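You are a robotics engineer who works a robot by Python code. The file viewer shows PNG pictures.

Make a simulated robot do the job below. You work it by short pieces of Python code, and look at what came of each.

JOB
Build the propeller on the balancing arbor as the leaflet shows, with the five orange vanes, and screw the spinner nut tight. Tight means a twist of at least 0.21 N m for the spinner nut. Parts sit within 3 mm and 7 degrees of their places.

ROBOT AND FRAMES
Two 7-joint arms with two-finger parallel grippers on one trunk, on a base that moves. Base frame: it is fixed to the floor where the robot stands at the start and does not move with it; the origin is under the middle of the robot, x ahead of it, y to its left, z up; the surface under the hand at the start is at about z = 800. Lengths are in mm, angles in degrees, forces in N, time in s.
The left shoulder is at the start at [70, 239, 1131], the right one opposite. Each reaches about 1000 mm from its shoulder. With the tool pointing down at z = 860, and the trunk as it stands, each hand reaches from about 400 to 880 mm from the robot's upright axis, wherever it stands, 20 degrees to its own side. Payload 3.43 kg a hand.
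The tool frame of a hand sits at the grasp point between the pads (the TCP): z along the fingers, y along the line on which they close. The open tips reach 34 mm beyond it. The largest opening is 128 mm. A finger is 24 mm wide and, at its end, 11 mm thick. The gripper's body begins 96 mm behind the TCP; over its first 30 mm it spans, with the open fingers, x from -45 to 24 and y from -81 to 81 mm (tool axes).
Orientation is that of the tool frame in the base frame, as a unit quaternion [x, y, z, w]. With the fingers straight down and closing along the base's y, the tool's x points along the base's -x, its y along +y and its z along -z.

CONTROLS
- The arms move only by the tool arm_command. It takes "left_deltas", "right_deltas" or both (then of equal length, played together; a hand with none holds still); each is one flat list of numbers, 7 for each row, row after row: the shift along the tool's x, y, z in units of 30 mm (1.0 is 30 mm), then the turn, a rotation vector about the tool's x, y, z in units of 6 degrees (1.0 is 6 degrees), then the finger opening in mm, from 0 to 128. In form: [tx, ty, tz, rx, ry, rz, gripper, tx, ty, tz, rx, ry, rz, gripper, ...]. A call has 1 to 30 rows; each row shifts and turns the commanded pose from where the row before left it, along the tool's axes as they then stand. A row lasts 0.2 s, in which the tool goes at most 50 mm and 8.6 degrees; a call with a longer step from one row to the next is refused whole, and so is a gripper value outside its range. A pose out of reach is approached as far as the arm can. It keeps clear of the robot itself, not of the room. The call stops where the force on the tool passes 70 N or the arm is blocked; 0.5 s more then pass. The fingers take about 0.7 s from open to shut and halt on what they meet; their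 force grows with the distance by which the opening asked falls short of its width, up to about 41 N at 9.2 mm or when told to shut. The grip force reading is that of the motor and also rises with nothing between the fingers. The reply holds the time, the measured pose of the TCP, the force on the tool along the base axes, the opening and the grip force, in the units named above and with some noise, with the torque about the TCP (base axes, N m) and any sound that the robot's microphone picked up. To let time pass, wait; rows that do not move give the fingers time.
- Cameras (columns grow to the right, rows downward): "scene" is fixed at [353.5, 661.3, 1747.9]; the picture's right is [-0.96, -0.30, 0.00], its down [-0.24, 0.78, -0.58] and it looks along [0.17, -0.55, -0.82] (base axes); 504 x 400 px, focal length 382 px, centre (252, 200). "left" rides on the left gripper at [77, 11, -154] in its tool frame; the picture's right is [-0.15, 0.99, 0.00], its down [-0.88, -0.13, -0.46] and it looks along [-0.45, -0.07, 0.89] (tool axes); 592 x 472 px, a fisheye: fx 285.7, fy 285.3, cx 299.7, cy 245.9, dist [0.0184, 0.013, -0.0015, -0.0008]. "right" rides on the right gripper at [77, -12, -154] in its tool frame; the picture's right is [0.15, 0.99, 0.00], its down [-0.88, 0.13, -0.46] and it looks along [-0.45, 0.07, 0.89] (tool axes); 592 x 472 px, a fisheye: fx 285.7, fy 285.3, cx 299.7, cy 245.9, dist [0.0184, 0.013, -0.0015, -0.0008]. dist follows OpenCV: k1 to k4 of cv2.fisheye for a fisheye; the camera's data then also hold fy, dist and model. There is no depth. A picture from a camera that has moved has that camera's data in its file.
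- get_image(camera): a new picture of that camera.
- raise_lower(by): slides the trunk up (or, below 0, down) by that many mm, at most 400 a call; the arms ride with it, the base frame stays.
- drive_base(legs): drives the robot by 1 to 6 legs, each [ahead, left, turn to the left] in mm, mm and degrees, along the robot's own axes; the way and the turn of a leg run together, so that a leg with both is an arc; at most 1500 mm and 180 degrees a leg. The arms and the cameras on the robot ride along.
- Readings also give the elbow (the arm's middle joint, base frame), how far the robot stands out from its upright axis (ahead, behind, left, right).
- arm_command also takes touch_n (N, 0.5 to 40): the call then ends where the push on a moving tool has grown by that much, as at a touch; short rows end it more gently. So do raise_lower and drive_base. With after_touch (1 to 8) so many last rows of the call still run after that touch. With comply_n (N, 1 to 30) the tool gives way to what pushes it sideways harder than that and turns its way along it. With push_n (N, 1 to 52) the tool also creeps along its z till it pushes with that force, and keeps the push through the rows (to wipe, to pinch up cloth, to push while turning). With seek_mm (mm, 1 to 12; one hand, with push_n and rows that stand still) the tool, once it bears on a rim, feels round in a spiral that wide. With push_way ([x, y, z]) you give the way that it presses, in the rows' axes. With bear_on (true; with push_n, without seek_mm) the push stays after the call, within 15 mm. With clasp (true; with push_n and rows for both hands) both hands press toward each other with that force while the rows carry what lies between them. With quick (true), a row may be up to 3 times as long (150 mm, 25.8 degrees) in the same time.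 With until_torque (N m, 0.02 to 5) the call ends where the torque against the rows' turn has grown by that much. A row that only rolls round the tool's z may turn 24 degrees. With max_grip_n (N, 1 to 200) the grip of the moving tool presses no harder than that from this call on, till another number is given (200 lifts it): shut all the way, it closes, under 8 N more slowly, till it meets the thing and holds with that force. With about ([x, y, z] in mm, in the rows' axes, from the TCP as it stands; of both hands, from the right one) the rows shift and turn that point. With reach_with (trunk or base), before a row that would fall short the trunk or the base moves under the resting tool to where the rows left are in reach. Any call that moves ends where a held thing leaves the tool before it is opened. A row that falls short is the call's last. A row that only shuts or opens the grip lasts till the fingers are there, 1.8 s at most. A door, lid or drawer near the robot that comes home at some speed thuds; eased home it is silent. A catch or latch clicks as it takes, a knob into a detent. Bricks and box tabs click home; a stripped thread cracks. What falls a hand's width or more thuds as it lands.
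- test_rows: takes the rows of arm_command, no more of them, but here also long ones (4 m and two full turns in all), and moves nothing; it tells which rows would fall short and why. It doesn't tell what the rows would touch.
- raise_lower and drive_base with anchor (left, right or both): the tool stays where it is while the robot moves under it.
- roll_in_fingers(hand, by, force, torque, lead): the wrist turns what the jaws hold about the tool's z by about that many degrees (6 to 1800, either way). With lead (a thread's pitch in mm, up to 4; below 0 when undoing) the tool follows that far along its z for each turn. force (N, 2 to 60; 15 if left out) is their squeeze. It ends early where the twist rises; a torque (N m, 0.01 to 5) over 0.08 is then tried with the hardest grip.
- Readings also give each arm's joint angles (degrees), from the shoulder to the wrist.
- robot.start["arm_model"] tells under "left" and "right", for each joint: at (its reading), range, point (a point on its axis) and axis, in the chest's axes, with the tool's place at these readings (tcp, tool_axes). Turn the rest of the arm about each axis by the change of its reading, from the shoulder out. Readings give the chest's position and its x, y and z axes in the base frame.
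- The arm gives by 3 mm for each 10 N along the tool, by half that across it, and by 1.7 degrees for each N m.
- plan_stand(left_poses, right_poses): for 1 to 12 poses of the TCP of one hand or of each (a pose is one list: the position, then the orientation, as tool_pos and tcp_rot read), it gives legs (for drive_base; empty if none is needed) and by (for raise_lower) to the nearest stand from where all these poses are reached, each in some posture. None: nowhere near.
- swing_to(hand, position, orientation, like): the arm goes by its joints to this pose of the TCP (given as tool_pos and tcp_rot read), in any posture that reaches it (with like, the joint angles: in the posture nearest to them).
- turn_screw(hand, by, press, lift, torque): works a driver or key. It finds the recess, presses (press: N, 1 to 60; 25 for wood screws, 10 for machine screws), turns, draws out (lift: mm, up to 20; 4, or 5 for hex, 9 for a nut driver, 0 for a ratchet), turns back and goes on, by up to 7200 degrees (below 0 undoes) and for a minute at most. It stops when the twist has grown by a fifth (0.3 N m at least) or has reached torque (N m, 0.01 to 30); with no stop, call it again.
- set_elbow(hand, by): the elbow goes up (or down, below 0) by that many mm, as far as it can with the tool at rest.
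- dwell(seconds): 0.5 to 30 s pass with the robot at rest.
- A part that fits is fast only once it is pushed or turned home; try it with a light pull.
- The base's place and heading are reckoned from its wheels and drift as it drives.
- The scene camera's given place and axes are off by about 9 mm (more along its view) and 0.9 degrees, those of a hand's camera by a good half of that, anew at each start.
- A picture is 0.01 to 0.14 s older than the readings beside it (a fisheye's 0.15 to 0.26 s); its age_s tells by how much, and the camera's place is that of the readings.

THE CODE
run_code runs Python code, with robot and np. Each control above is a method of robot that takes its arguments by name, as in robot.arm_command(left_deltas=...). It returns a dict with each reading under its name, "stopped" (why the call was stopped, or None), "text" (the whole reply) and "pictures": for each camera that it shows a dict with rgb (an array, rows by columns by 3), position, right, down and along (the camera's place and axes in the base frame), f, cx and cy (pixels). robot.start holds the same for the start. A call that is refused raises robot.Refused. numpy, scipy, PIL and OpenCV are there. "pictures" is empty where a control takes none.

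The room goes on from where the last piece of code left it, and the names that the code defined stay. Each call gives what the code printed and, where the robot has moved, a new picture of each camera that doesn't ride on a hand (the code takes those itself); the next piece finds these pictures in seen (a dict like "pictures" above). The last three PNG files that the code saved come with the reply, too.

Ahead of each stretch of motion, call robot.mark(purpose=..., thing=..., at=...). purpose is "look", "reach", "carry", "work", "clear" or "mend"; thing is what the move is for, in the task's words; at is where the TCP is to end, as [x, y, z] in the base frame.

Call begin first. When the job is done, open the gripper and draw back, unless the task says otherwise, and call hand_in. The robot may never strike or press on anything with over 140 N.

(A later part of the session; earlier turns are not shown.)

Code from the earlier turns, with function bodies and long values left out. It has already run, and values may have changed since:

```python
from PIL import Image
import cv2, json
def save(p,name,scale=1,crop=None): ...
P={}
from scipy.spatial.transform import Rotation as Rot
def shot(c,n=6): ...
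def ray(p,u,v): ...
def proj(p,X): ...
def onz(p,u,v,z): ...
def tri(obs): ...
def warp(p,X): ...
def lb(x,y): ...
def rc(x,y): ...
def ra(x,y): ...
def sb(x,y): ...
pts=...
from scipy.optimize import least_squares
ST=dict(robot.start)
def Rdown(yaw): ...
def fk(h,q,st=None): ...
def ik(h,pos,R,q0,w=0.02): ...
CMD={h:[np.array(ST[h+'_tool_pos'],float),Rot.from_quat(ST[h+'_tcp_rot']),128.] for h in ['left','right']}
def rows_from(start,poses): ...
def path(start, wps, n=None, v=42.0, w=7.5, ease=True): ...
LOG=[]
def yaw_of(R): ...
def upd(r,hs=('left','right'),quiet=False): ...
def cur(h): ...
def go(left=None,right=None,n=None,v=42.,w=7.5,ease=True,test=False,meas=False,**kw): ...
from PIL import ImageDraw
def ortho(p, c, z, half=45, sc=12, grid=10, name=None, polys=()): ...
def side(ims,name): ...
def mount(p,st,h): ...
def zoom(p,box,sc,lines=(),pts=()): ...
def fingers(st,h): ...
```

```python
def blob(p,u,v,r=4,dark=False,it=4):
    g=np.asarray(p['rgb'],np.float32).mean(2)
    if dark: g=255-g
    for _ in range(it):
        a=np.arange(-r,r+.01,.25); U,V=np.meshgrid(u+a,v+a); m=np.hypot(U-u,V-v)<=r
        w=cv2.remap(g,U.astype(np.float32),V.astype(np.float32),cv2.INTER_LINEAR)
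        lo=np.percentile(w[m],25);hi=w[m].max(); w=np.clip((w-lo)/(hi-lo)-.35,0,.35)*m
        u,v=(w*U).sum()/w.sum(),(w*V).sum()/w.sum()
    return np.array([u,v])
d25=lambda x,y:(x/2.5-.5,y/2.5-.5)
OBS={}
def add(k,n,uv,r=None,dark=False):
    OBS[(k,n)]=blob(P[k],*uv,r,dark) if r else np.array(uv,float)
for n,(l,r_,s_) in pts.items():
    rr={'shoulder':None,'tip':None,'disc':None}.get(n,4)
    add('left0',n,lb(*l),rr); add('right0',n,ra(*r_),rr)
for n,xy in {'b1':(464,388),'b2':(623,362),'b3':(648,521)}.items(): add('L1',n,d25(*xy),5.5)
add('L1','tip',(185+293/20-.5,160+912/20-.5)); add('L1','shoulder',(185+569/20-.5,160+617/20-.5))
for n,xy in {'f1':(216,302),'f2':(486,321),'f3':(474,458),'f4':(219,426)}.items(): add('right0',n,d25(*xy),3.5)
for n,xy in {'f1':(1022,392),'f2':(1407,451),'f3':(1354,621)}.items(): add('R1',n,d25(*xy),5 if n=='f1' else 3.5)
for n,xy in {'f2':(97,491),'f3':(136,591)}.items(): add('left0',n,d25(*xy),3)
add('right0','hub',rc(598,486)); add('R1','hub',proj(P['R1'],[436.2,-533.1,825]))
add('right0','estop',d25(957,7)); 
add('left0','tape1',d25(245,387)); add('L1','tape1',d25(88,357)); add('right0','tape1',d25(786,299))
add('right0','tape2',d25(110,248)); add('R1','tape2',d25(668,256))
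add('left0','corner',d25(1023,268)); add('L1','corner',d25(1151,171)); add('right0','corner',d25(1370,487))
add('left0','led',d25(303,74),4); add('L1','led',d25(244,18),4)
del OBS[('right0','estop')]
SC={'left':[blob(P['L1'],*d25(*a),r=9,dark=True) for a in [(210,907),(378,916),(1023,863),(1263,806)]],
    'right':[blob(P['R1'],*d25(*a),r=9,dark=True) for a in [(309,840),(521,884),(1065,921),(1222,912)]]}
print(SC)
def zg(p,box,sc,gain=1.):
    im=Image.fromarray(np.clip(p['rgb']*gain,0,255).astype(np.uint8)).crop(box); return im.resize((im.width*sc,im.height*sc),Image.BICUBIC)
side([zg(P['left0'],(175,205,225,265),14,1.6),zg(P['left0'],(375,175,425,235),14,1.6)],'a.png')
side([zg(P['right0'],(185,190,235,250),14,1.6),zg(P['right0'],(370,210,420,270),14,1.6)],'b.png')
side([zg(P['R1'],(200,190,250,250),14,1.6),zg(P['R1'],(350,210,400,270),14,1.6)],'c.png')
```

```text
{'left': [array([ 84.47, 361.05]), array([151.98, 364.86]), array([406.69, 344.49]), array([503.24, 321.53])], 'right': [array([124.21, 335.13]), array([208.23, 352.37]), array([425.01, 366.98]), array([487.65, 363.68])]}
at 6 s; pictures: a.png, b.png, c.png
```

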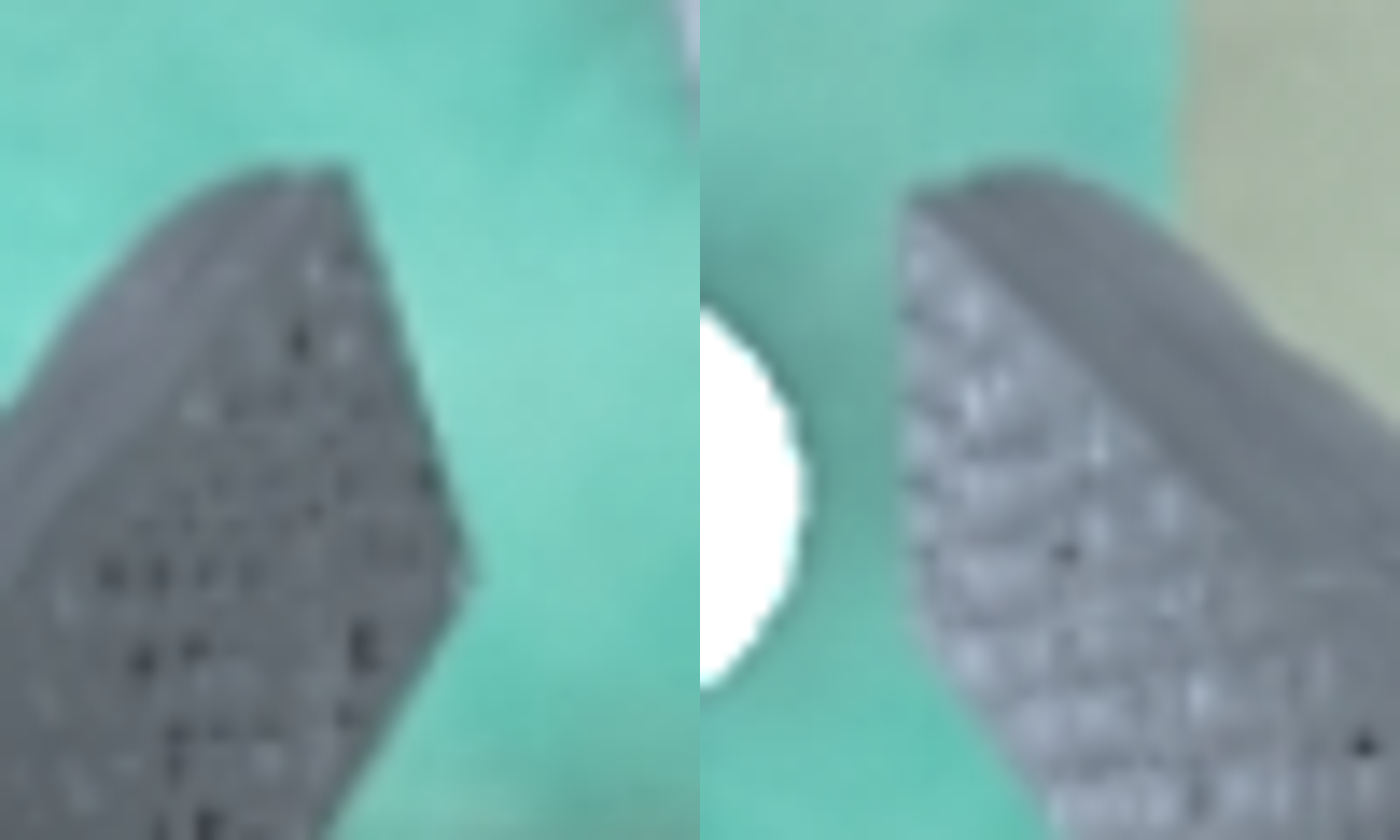

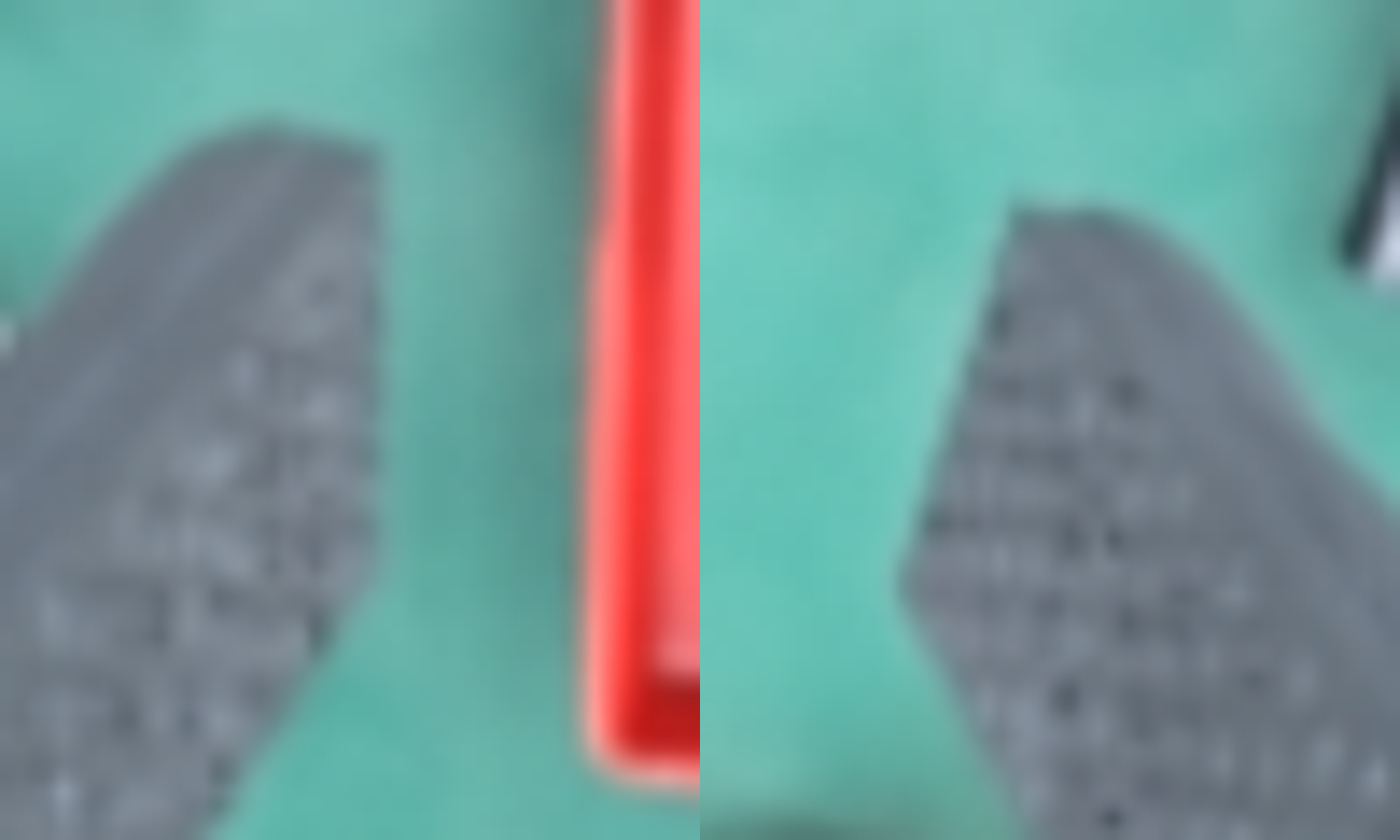

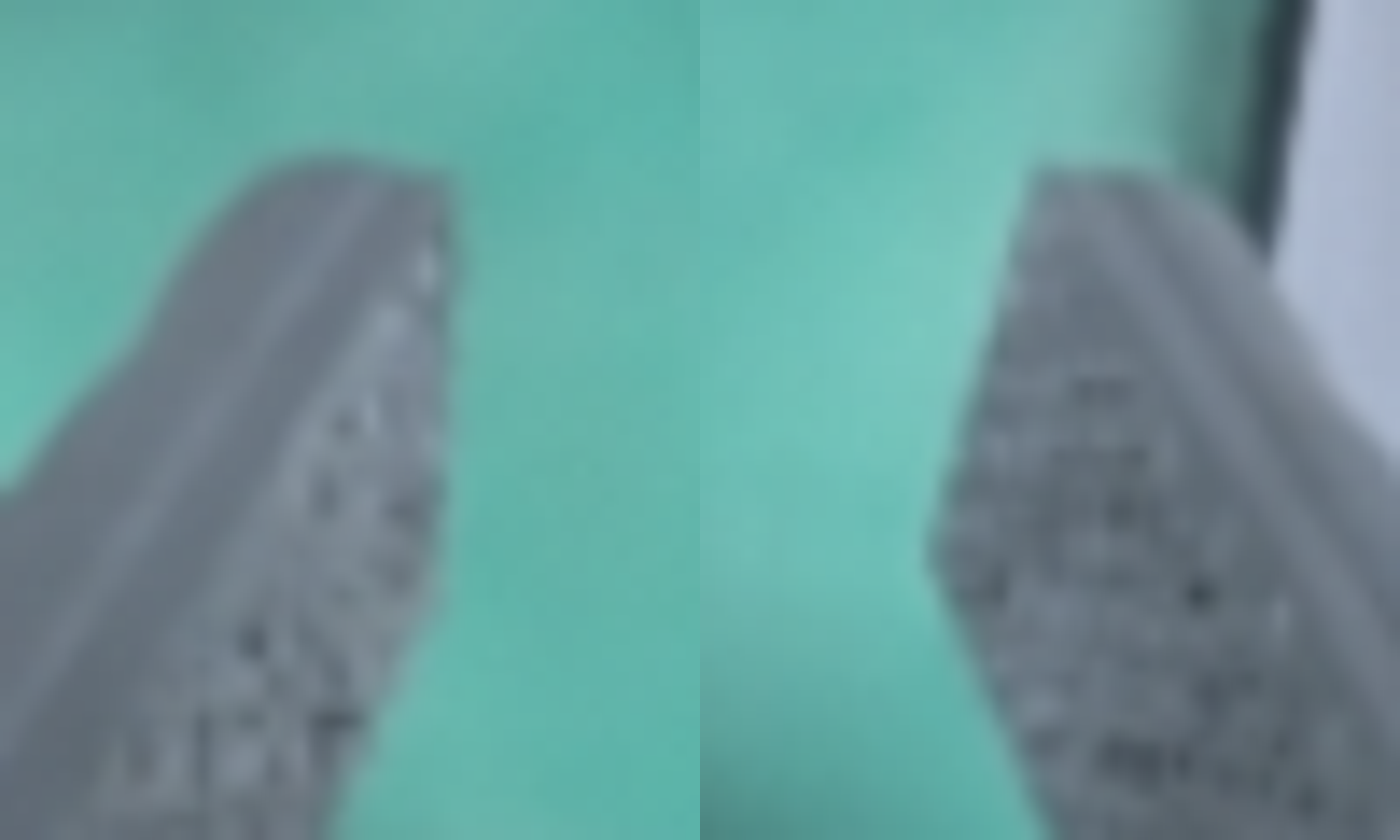

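```python
def orth(M):
    u,s,vt=np.linalg.svd(M); return u@vt
NOM={'left':(np.array([77.2,11.4,-153.7]),orth(np.array([[-0.1472,0.9891,0.],[-0.8805,-0.1312,-0.4555],[-0.4505,-0.067,0.8902]]).T)),
     'right':(np.array([77.,-12.,-153.8]),orth(np.array([[0.1472,0.9891,0.],[-0.8805,0.1312,-0.4555],[-0.4505,0.067,0.8902]]).T))}
VH={'left0':'left','L1':'left','right0':'right','R1':'right'}
VS={'left0':robot.start,'right0':robot.start,'L1':LOG[0],'R1':LOG[0]}
def toolpose_cam(k):
    p=P[k];t,M=NOM[VH[k]]; R=orth(np.array([p['right'],p['down'],p['along']]).T)@M.T
    return p['position']-R@t,R
def z14(b,x,y): return np.array([b[0]+x/14-.5,b[1]+y/14-.5])
FO=[('left',127.9,[z14((175,205),350,163),z14((175,205),479,577),z14((375,175),897-700,190),z14((375,175),912-700,635)]),
    ('right',127.9,[z14((185,190),383,147),z14((185,190),384,565),z14((370,210),1012-700,200),z14((370,210),896-700,585)]),
    ('right',99.4,[z14((200,190),459,173),z14((200,190),440,603),z14((350,210),1036-700,160),z14((350,210),923-700,555)])]
INTR={k:P['L1'][k] for k in ['f','fy','cx','cy','dist','model']}
def camd(t,M): return dict(INTR,position=t,right=M[:,0],down=M[:,1],along=M[:,2])
rv=lambda a:Rot.from_rotvec(np.radians(a)).as_matrix()
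WP={}
SIG={'tape1':.8,'tape2':.8,'corner':.7,'hub':.4,'led':.5}
def BA(extra=None,sp=1.0,sr=0.1,show=True):
    global CAL,VP,FG
    views=sorted({k for k,n in OBS}); names=sorted({n for k,n in OBS})
    for n in names:
        if n not in WP:
            o=[(P[k],*OBS[(k,m)]) for k,m in OBS if m==n]
            WP[n]=tri(o)[0] if len(o)>1 else onz(*o[0],830)
    x0=np.r_[np.zeros(12),[12,0,20,-97,60,30],np.zeros(6*len(views)),np.concatenate([WP[n] for n in names])]
    TP={k:toolpose_cam(k) for k in views}
    ob={k:([n for kk,n in OBS if kk==k]) for k in views}
    def unpack(x):
        cal={h:(NOM[h][0]+x[6*i:6*i+3],NOM[h][1]@rv(x[6*i+3:6*i+6])) for i,h in enumerate(['left','right'])}
        vp={k:(TP[k][0]+x[18+6*i:21+6*i],rv(x[21+6*i:24+6*i])@TP[k][1]) for i,k in enumerate(views)}
        W=dict(zip(names,x[18+6*len(views):].reshape(-1,3))); return cal,vp,W
    def f(x,det=False):
        cal,vp,W=unpack(x); w,e,sx,sz,a,b=x[12:18]; res={}
        res['prior']=np.r_[x[:12]/np.array([4,4,5,.4,.4,.4]*2),(w-12)/.5,e/.7]
        for i,k in enumerate(views):
            res['p'+k]=x[18+6*i:24+6*i]/np.array([sp]*3+[sr]*3)
            t,R=vp[k];ct,cM=cal[VH[k]];c=camd(t+R@ct,R@cM)
            res[k]=((proj(c,np.array([W[n] for n in ob[k]]))-np.array([OBS[(k,n)] for n in ob[k]]))/np.array([[SIG.get(n,.3)] for n in ob[k]])).ravel()
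        for j,(h,o,uv) in enumerate(FO):
            y=o/2+e; res['F%d'%j]=np.nan_to_num((proj(camd(*cal[h]),np.array([[w,-y,34],[-w,-y,34],[w,y,34],[-w,y,34]]))-np.array(uv)).ravel()/.4)
        for h in SC: res['S'+h]=(proj(camd(*cal[h]),np.array([[sx,y,sz] for y in (-a,-b,b,a)]))-np.array(SC[h])).ravel()/1.2
        if extra: res['ex']=np.array(extra(W))
        return res if det else np.concatenate(list(res.values()))
    s=least_squares(f,x0,loss='soft_l1',f_scale=2); CAL,VP,W=unpack(s.x); WP.update(W); FG=s.x[12:18]
    sd=np.sqrt(np.diag(np.linalg.pinv(s.jac.T@s.jac)))
    print('L',s.x[:6],sd[:6]);print('R',s.x[6:12],sd[6:12]);print('geom',FG)
    for k in views: print(k,'tool',VP[k][0],'-cam',VP[k][0]-TP[k][0],'-read',VP[k][0]-VS[k][VH[k]+'_tool_pos'])
    if show:
        for k,v in f(s.x,True).items(): print(k,np.round(v,1))
        for n in names: print(n,WP[n])
def C(k):
    h=VH[k]; t,R=VP[k] if k in VP else toolpose_cam(k); ct,cM=CAL[h]
    return dict(camd(t+R@ct,R@cM),rgb=P[k]['rgb'])
def ex(W):
    B=np.array([W['b%d'%i] for i in (1,2,3,4)]); c=B.mean(0)
    F=np.array([W['f%d'%i] for i in (1,2,3,4)])
    T=np.array([W[n][2] for n in ['tape1','tape2','corner']])
    return np.r_[(B[:,2]-c[2])/.2,(W['tip'][:2]-c[:2])/.3,(W['shoulder'][:2]-c[:2])/.3,(F[:,2]-F[:,2].mean())/.3,(T-T.mean())/.4]
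BA(ex)
```

```text
L [-8.52  1.89 11.6  -0.34  0.08  0.37] [0.78 0.41 1.46 0.18 0.11 0.08]
R [ 2.1  -2.5   4.42 -0.52  0.34  0.42] [0.89 0.41 1.56 0.18 0.1  0.07]
geom [  11.54    0.15   23.16 -103.78   52.34   28.66]
L1 tool [506.72 364.57 976.54] -cam [-0.37 -1.29  0.22] -read [-0.18  1.37 -0.36]
R1 tool [ 435.67 -542.48  932.92] -cam [ 0.06 -0.23 -0.38] -read [ 1.37 -0.28  0.02]
left0 tool [ 455.83  376.61 1130.16] -cam [0.19 0.81 0.44] -read [-1.07  0.11 -0.04]
right0 tool [ 441.    -15.48 1145.42] -cam [ 0.12  0.59 -0.27] -read [-0.5  -0.28 -0.58]
prior [-2.1  0.5  2.3 -0.9  0.2  0.9  0.5 -0.6  0.9 -1.3  0.9  1.1 -0.9  0.2]
pL1 [-0.4 -1.3  0.2 -0.2  0.1  0. ]
L1 [-0.  -0.3  0.  -0.  -0.1 -0.1 -0.1  0.2 -0.2  0.3  0.3 -0.3 -0.2 -0.2 -0.1  0.1]
pR1 [ 0.1 -0.2 -0.4 -0.2 -0.  -0.1]
R1 [ 0.  -0.  -0.1  0.  -0.1  0.   0.  -0.1 -0.   0.2]
pleft0 [ 0.2  0.8  0.4  0.1 -0.4 -0.3]
left0 [ 0.2 -0.1  0.5 -0.3  0.4  0.3 -0.1  0.  -0.3 -0.5 -0.1 -0.1  0.   0.5 -0.   0.1 -0.4  0.1 -0.   0.4 -0.1  0.3  0.1 -0.1]
pright0 [ 0.1  0.6 -0.3  0.3 -0.1  0.3]
right0 [-0.2  0.8 -0.5  0.3 -0.1 -0.1  0.4  0.4  0.2 -0.4 -0.3 -0.3  0.1 -0.7 -0.1  0.1  0.1 -0.1  0.3 -0.  -0.  -0.  -0.   0.2 -0.2 -0.1  0.1 -0.5  0.8  0.4]
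F0 [ 0.4 -0.1  0.4 -0.2 -0.1 -0.3 -0.2  0.5]
F1 [ 1.  -0.3 -0.6  0.2 -0.  -0.1 -0.2  0.5]
F2 [-0.3  0.5 -0.5 -0.8 -0.  -0.1  0.9  0.2]
Sleft [-0.1  0.4 -0.3  0.3  0.1 -0.3 -0.4 -0.1]
Sright [-0.4  0.   0.3 -0.1 -0.3 -0.   0.  -0.1]
ex [ 0.   0.1  0.  -0.1  0.5  0.2 -0.1  0.4 -0.   0.1 -0.  -0.   0.1  0.  -0.1]
b1 [462.92 245.77 811.41]
b2 [466.62 319.57 811.42]
b3 [539.93 315.95 811.41]
b4 [536.31 242.11 811.38]
corner [401.6  572.03 796.67]
disc [570.97 476.5  817.76]
f1 [ 401.07 -434.2   810.71]
f2 [ 412.97 -200.75  810.75]
f3 [ 511.95 -205.94  810.71]
f4 [ 500.   -438.94  810.73]
hub [ 436.21 -533.59  820.84]
led [ -80.42 -201.05  258.87]
shoulder [501.43 280.97 848.04]
tape1 [376.98   0.41 796.74]
tape2 [ 347.83 -571.74  796.72]
tip [501.58 280.91 892.3 ]
at 6 s; pictures: none, as the robot has not moved
```

```python
_tpc=toolpose_cam
def toolpose_cam(k):
    t,R=_tpc(k); h=VH[k]
    return (t+np.array(VS[k][h+'_tool_pos']))/2, orth(R+Rot.from_quat(VS[k][h+'_tcp_rot']).as_matrix())
def view(k,h,n=6):
    P[k]=shot(h,n);VH[k]=h;VS[k]=dict(ST)
    print(k,'cam-tool',_tpc(k)[0],'read',ST[h+'_tool_pos'],'cmd',CMD[h][0]); return C(k)
def grip(h,g,n=1,**kw):
    r=robot.arm_command(**{h+'_deltas':[0,0,0,0,0,0,float(g)]*n},**kw); CMD[h][2]=g; upd(r,[h]); return r
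robot.mark(purpose='reach',thing='hub',at=[436,-534,838])
r=go(right=[([436.9,-533.6,880],Rdown(-10),86),([436.9,-533.2,840],Rdown(-10),78)],v=30)
c=view('R2','right')
ortho(c,(436,-534),821,name='a.png')
```

```text
t 7.7 stopped: None {"right joints allow a turn about the tool's z of": [310.0, -30.0]}
  right [434.2, -534.5, 840.1] yaw -10.10 zax [0.14 0.33] F [-0.2, 0.0, 0.0] M [-0.02, 0.01, -0.01] open 79.4 gf 0.1 
    q [80.9, 87.2, -89.2, 115.6, -93.9, 82.3, -141.2]
R2 cam-tool [ 435.3  -535.26  840.64] read [434.2, -534.5, 840.1] cmd [ 436.9 -533.2  840. ]
at 8 s; pictures: scene, a.png
```

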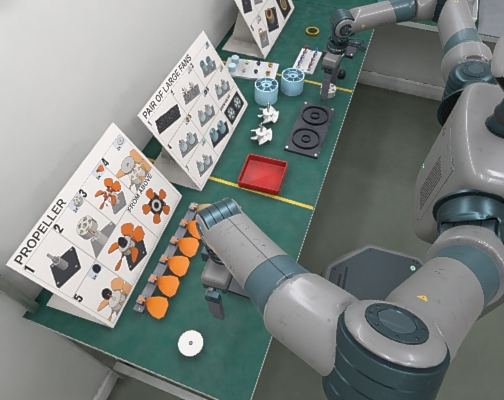

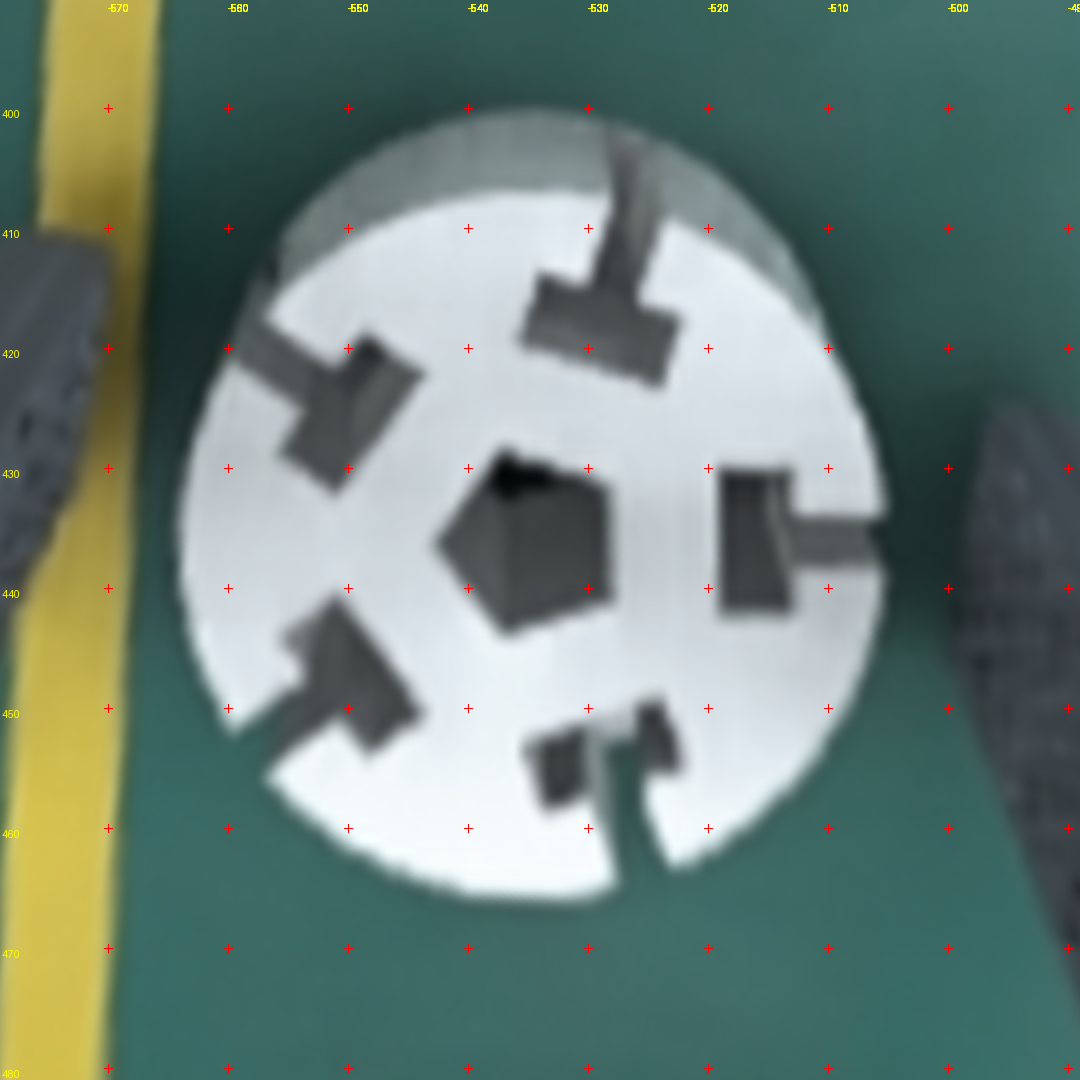

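```python
tgt=CMD['right'][0]+[1.5,0.2,-2]
rows=rows_from(CMD['right'],[(tgt,CMD['right'][1],70),(tgt,CMD['right'][1],0)])
r=robot.arm_command(right_deltas=rows,max_grip_n=30); CMD['right']=[tgt,CMD['right'][1],0]; upd(r,['right'])
c=view('R3','right')
ortho(c,(436,-534),821,name='a.png')
```

```text
t 9.7 stopped: None {"right joints allow a turn about the tool's z of": [310.0, -30.0]}
  right [435.7, -532.8, 837.2] yaw -10.10 zax [0.03 0.34] F [0.7, 0.3, 0.4] M [0.0, -0.02, 0.02] open 57.4 gf 24.0 
    q [80.6, 86.8, -89.1, 115.3, -93.9, 82.2, -141.2]
R3 cam-tool [ 435.72 -533.4   837.75] read [435.7, -532.8, 837.2] cmd [ 438.4 -533.   838. ]
at 10 s; pictures: scene, a.png
```

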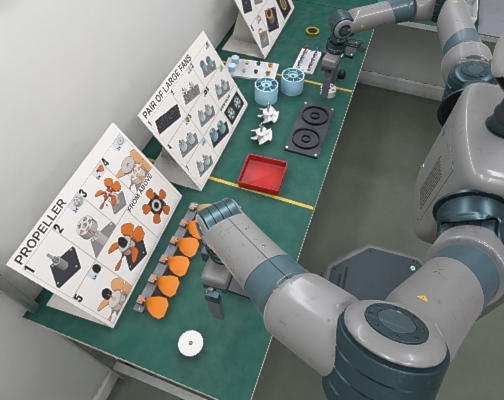

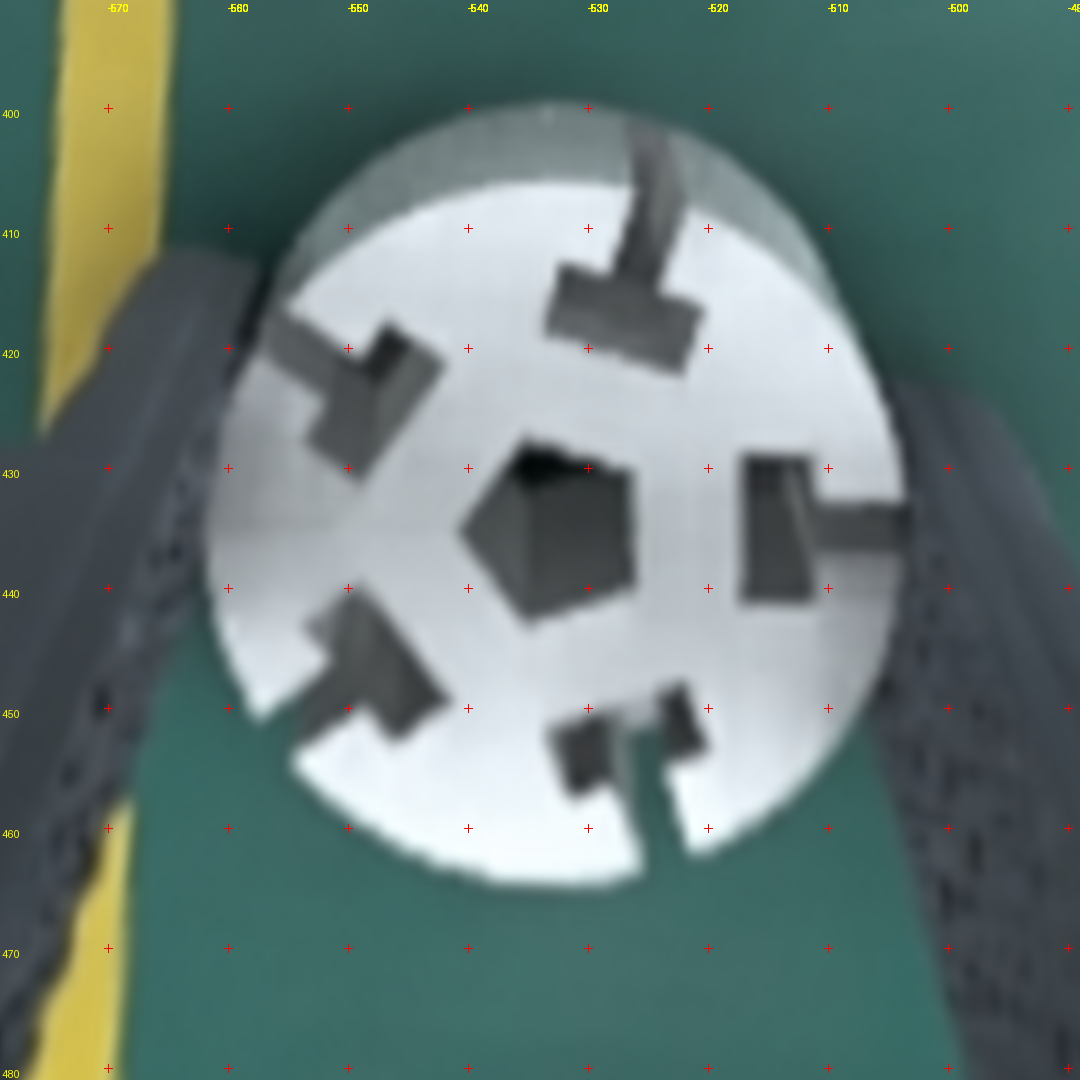

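```python
def r2(a): a=np.radians(a); return np.array([[np.cos(a),-np.sin(a)],[np.sin(a),np.cos(a)]])
HG=np.array([29.3,6.5,15.4,21.6,6.3,2.2]) # R, bore apothem, slot inner, slot outer, half head, half neck
def hub_pts(g):
    R,ap,r1,r2_,hw,nw=g; pts=[];nr=[]
    def seg(a,b,n,k):
        for t in np.linspace(0.25,0.75,k): pts.append(M@(np.array(a)*(1-t)+np.array(b)*t)); nr.append(M@np.array(n,float))
    for i in range(5):
        M=r2(72*i)
        seg((ap,-4.7),(ap,4.7),(-1,0),5); seg((r1,-hw),(r1,hw),(1,0),7)
        for s in(-1,1):
            seg((r1,s*hw),(r2_,s*hw),(0,-s),3); seg((r2_,s*nw),(r2_,s*hw),(-1,0),2); seg((r2_,s*nw),(R,s*nw),(0,-s),4)
        for a in np.linspace(12,60,10):
            d=r2(a)@[1,0]; pts.append(M@d*R); nr.append(M@d)
    return np.array(pts),np.array(nr)
def samp(c,X,img=None):
    uv=proj(c,X).astype(np.float32); g=np.asarray(c['rgb'],np.float32).mean(2) if img is None else img
    return cv2.remap(g,uv[...,0],uv[...,1],cv2.INTER_CUBIC)
def edges(c,p2,n2,z,rng,img=None,thr=12):
    t=np.arange(-rng,rng+.01,.1); Q=p2[:,None,:]+t[None,:,None]*n2[:,None,:]
    v=samp(c,np.concatenate([Q,np.full(Q.shape[:2]+(1,),z)],2),img); d=-np.gradient(cv2.GaussianBlur(v,(9,1),2),axis=1)/.1
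    m=d.max(1); w=np.clip(d-.5*m[:,None],0,None)+1e-9; off=(w*t).sum(1)/w.sum(1)
    return p2+off[:,None]*n2,m>thr
def fit_hub(c,x,y,a,z,free=False):
    g=HG.copy(); s=1.
    for rng in (2.5,1.8,1.5):
        p,n=hub_pts(g); E,ok=edges(c,s*p@r2(a).T+[x,y],n@r2(a).T,z,rng)
        def f(v):
            p,n=hub_pts(v[3:] if free else g); return (((1 if free else v[3])*p@r2(v[2]).T+v[:2]-E)*(n@r2(v[2]).T)).sum(1)[ok]
        so=least_squares(f,np.r_[x,y,a,g if free else s],loss='cauchy',f_scale=.2); x,y,a=so.x[:3]
        if free: g=so.x[3:]
        else: s=so.x[3]
    print('hub',so.x[:3],np.round(so.x[3:],4).tolist(),'n',ok.sum(),'mad %.2f'%np.median(abs(so.fun))); return so.x
h3=fit_hub(C('R3'),435.2,-532.6,90.4,821,True); HG=h3[3:]
h2=fit_hub(C('R2'),436.4,-534.6,90.4,821); h1=fit_hub(C('R1'),436.2,-533.6,90.4,821)
Lw=[([640,450,965],Rdown(0),100)]
Rw=[([440,-528,885],Rdown(-10),0),([470,-380,960],Rdown(-4),0),([505,120,975],Rdown(17),0),([503,281,952],Rdown(22.8),0)]
go(left=Lw,right=Rw,test=True)
```

```text
hub [ 435.3  -532.67   90.64] [29.2433, 6.6534, 15.4386, 21.557, 6.1993, 2.1857] n 200 mad 0.07
hub [ 436.31 -534.62   90.37] [1.0056] n 200 mad 0.07
hub [ 436.25 -533.52   90.43] [1.0041] n 200 mad 0.16
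24 rows: every row is in reach
at 10 s; pictures: scene
```

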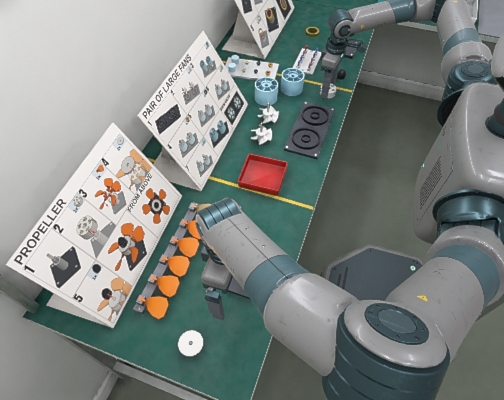

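```python
robot.mark(purpose='carry',thing='hub',at=[501,281,952])
r=go(left=Lw,right=Rw)
view('R4','right');view('L2','left')
save(P['R4'],'a.png',2.5);save(P['L2'],'b.png',2.5)
```

```text
t 11.2 stopped: stopped in row 5 (right hand): the held thing left the tool; the commanded pose is now the measured one {"left joints allow a turn about the tool's z of": [220.0, -140.0], "right joints allow a turn about the tool's z of": [300.0, -30.0], 'stopped in row 5 (right hand)': 'the held thing left the tool; the commanded pose is now the measured one'}
  left [525.2, 376.5, 976.3] yaw -0.00 zax [-0.23  0.  ] F [0.0, -0.5, -0.7] M [0.03, -0.02, 0.0] open 124.0 gf 0.1 
    q [-36.3, 131.5, 26.6, 113.4, 115.7, -63.2, 39.7]
  right [451.7, -472.9, 933.7] yaw -7.22 zax [-0.12 -0.11] F [0.3, -0.3, -0.7] M [0.03, 0.0, 0.01] open 31.0 gf 0.0 
    q [93.6, 81.1, -87.2, 120.1, -86.5, 95.2, -133.7]
R4 cam-tool [ 450.77 -472.58  932.93] read [451.7, -472.9, 933.7] cmd [ 451.7 -472.9  933.7]
L2 cam-tool [526.8  376.92 973.78] read [525.2, 376.5, 976.3] cmd [525.2 376.5 976.3]
at 12 s; pictures: scene, a.png, b.png
```

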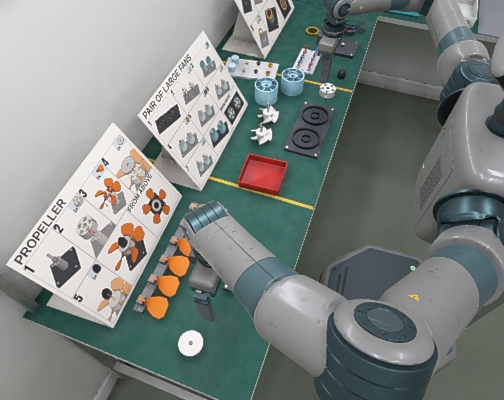

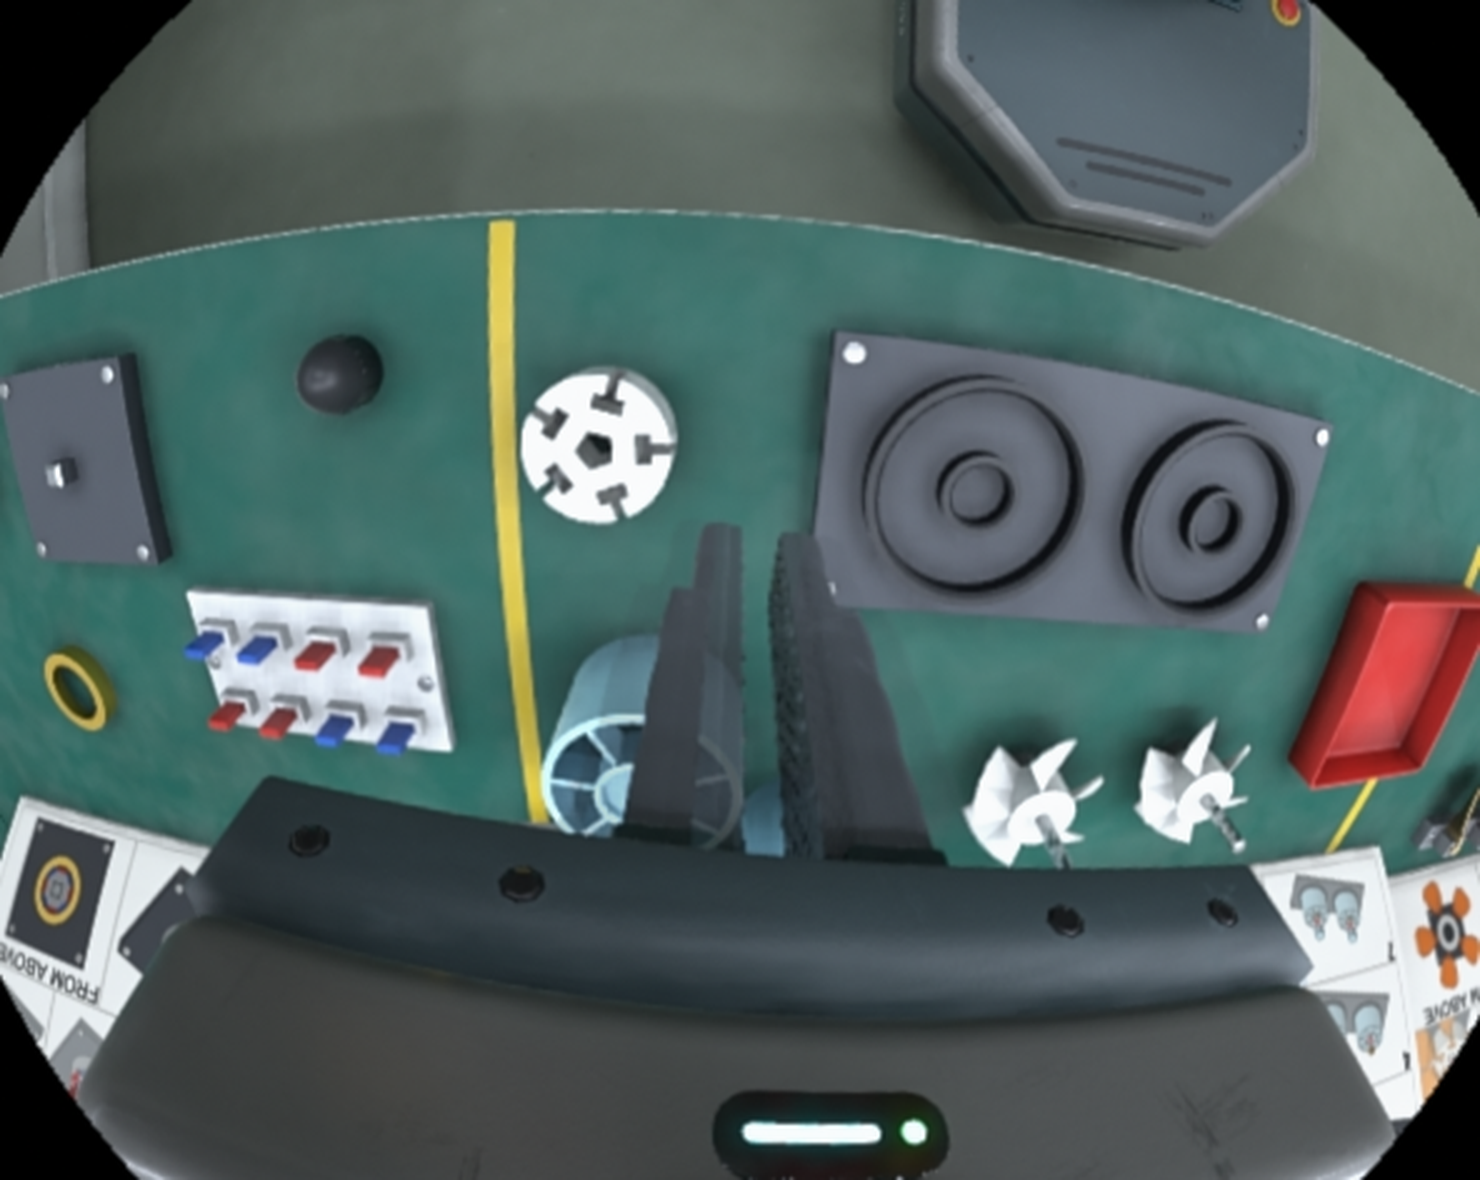

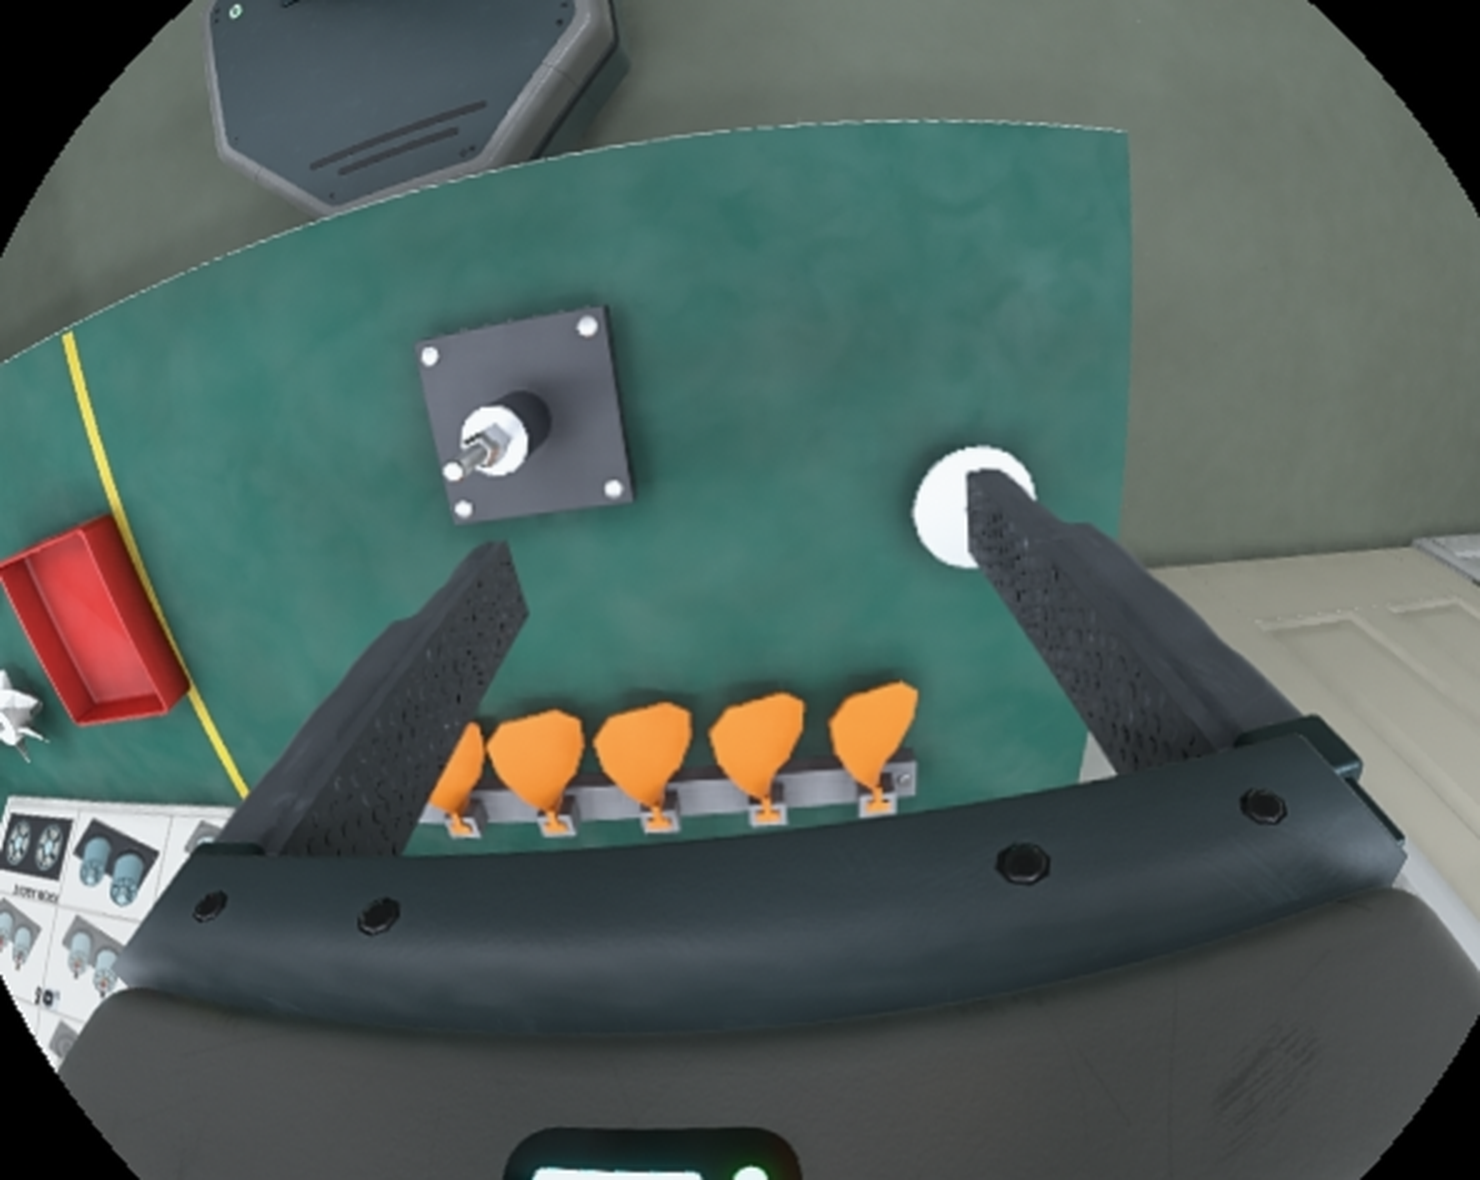

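```python
print(LOG[-1]['text']); print(LOG[-2]['text'])
view('R4','right')
for k in ['R1','R2','R3','R4']:
    c=C(k); fit_hub(c,436,-533.5,90.4,821)
    uv=blob(c,*proj(c,WP['f1']),r=5 if k in('R1','R4') else 8); print('   f1',onz(c,*uv,WP['f1'][2]))
zg(P['R3'],(190,130,410,350),6,1.3).save('a.png'); zg(P['R2'],(190,130,410,350),6,1.3).save('b.png'); zg(P['R4'],(190,130,410,350),6,1.3).save('c.png')
```

```text
t: 11.2
left_tool_pos: [525.2, 376.5, 976.3]
left_tcp_rot: [0.0, 1.0, 0.0, -0.002]
left_force: [0.0, -0.5, -0.7]
left_moment: [0.03, -0.02, 0.0]
left_opening: 124.0
left_grasp_force: 0.1
left_joint angles: [-36.3, 131.5, 26.6, 113.4, 115.7, -63.2, 39.7]
left_elbow: [269.7, 551.3, 1349.9]
right_tool_pos: [451.7, -472.9, 933.7]
right_tcp_rot: [0.063, 0.998, -0.001, -0.001]
right_force: [0.3, -0.3, -0.7]
right_moment: [0.03, 0.0, 0.01]
right_opening: 31.0
right_grasp_force: 0.0
right_joint angles: [93.6, 81.1, -87.2, 120.1, -86.5, 95.2, -133.7]
right_elbow: [167.7, -658.2, 1137.9]
left joints allow a turn about the tool's z of: [220.0, -140.0]
right joints allow a turn about the tool's z of: [300.0, -30.0]
trunk travel left (down, up): [-612.0, 328.0]
robot x, y, heading: [1.0, -0.7, 0.0]
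stands out: [585.0, 299.0, 638.0, 732.0]
chest position: [3.0, -0.5, 1131.4]
chest axes: [[1.0, -0.0002, -0.0027], [0.0002, 1.0, 0.0007], [0.0027, -0.0007, 1.0]]
stopped in row 5 (right hand): the held thing left the tool; the commanded pose is now the measured one
t: 9.7
left_tool_pos: [506.9, 363.2, 976.8]
left_tcp_rot: [0.0, 1.0, 0.0, -0.001]
left_force: [-0.4, 0.1, -0.6]
left_moment: [0.0, -0.01, 0.01]
left_opening: 127.9
left_grasp_force: 0.1
left_joint angles: [-34.3, 131.5, 25.9, 117.4, 115.1, -62.4, 42.8]
left_elbow: [261.8, 550.8, 1356.6]
right_tool_pos: [435.7, -532.8, 837.2]
right_tcp_rot: [0.088, 0.996, 0.003, 0.0]
right_force: [0.7, 0.3, 0.4]
right_moment: [0.0, -0.02, 0.02]
right_opening: 57.4
right_grasp_force: 24.0
right_joint angles: [80.6, 86.8, -89.1, 115.3, -93.9, 82.2, -141.2]
right_elbow: [126.2, -666.0, 1121.5]
right joints allow a turn about the tool's z of: [310.0, -30.0]
trunk travel left (down, up): [-611.0, 329.0]
robot x, y, heading: [1.0, -0.7, 0.0]
stands out: [566.0, 299.0, 638.0, 737.0]
chest position: [1.9, -1.8, 1130.3]
chest axes: [[1.0, 0.0, -0.0028], [0.0, 1.0, 0.0006], [0.0028, -0.0006, 1.0]]
R4 cam-tool [ 450.67 -472.42  932.73] read [451.7, -472.9, 933.7] cmd [ 451.7 -472.9  933.7]
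hub [ 436.26 -533.52   90.42] [1.0041] n 200 mad 0.16
   f1 [ 401.09 -434.19  810.71]
hub [ 436.31 -534.62   90.37] [1.0055] n 200 mad 0.07
   f1 [ 400.86 -434.6   810.71]
hub [ 435.3  -532.67   90.64] [1.0] n 200 mad 0.07
   f1 [ 400.28 -434.15  810.71]
hub [ 437.49 -532.74   90.65] [1.0035] n 200 mad 0.14
   f1 [ 400.75 -435.1   810.71]
at 12 s; pictures: a.png, b.png, c.png
```

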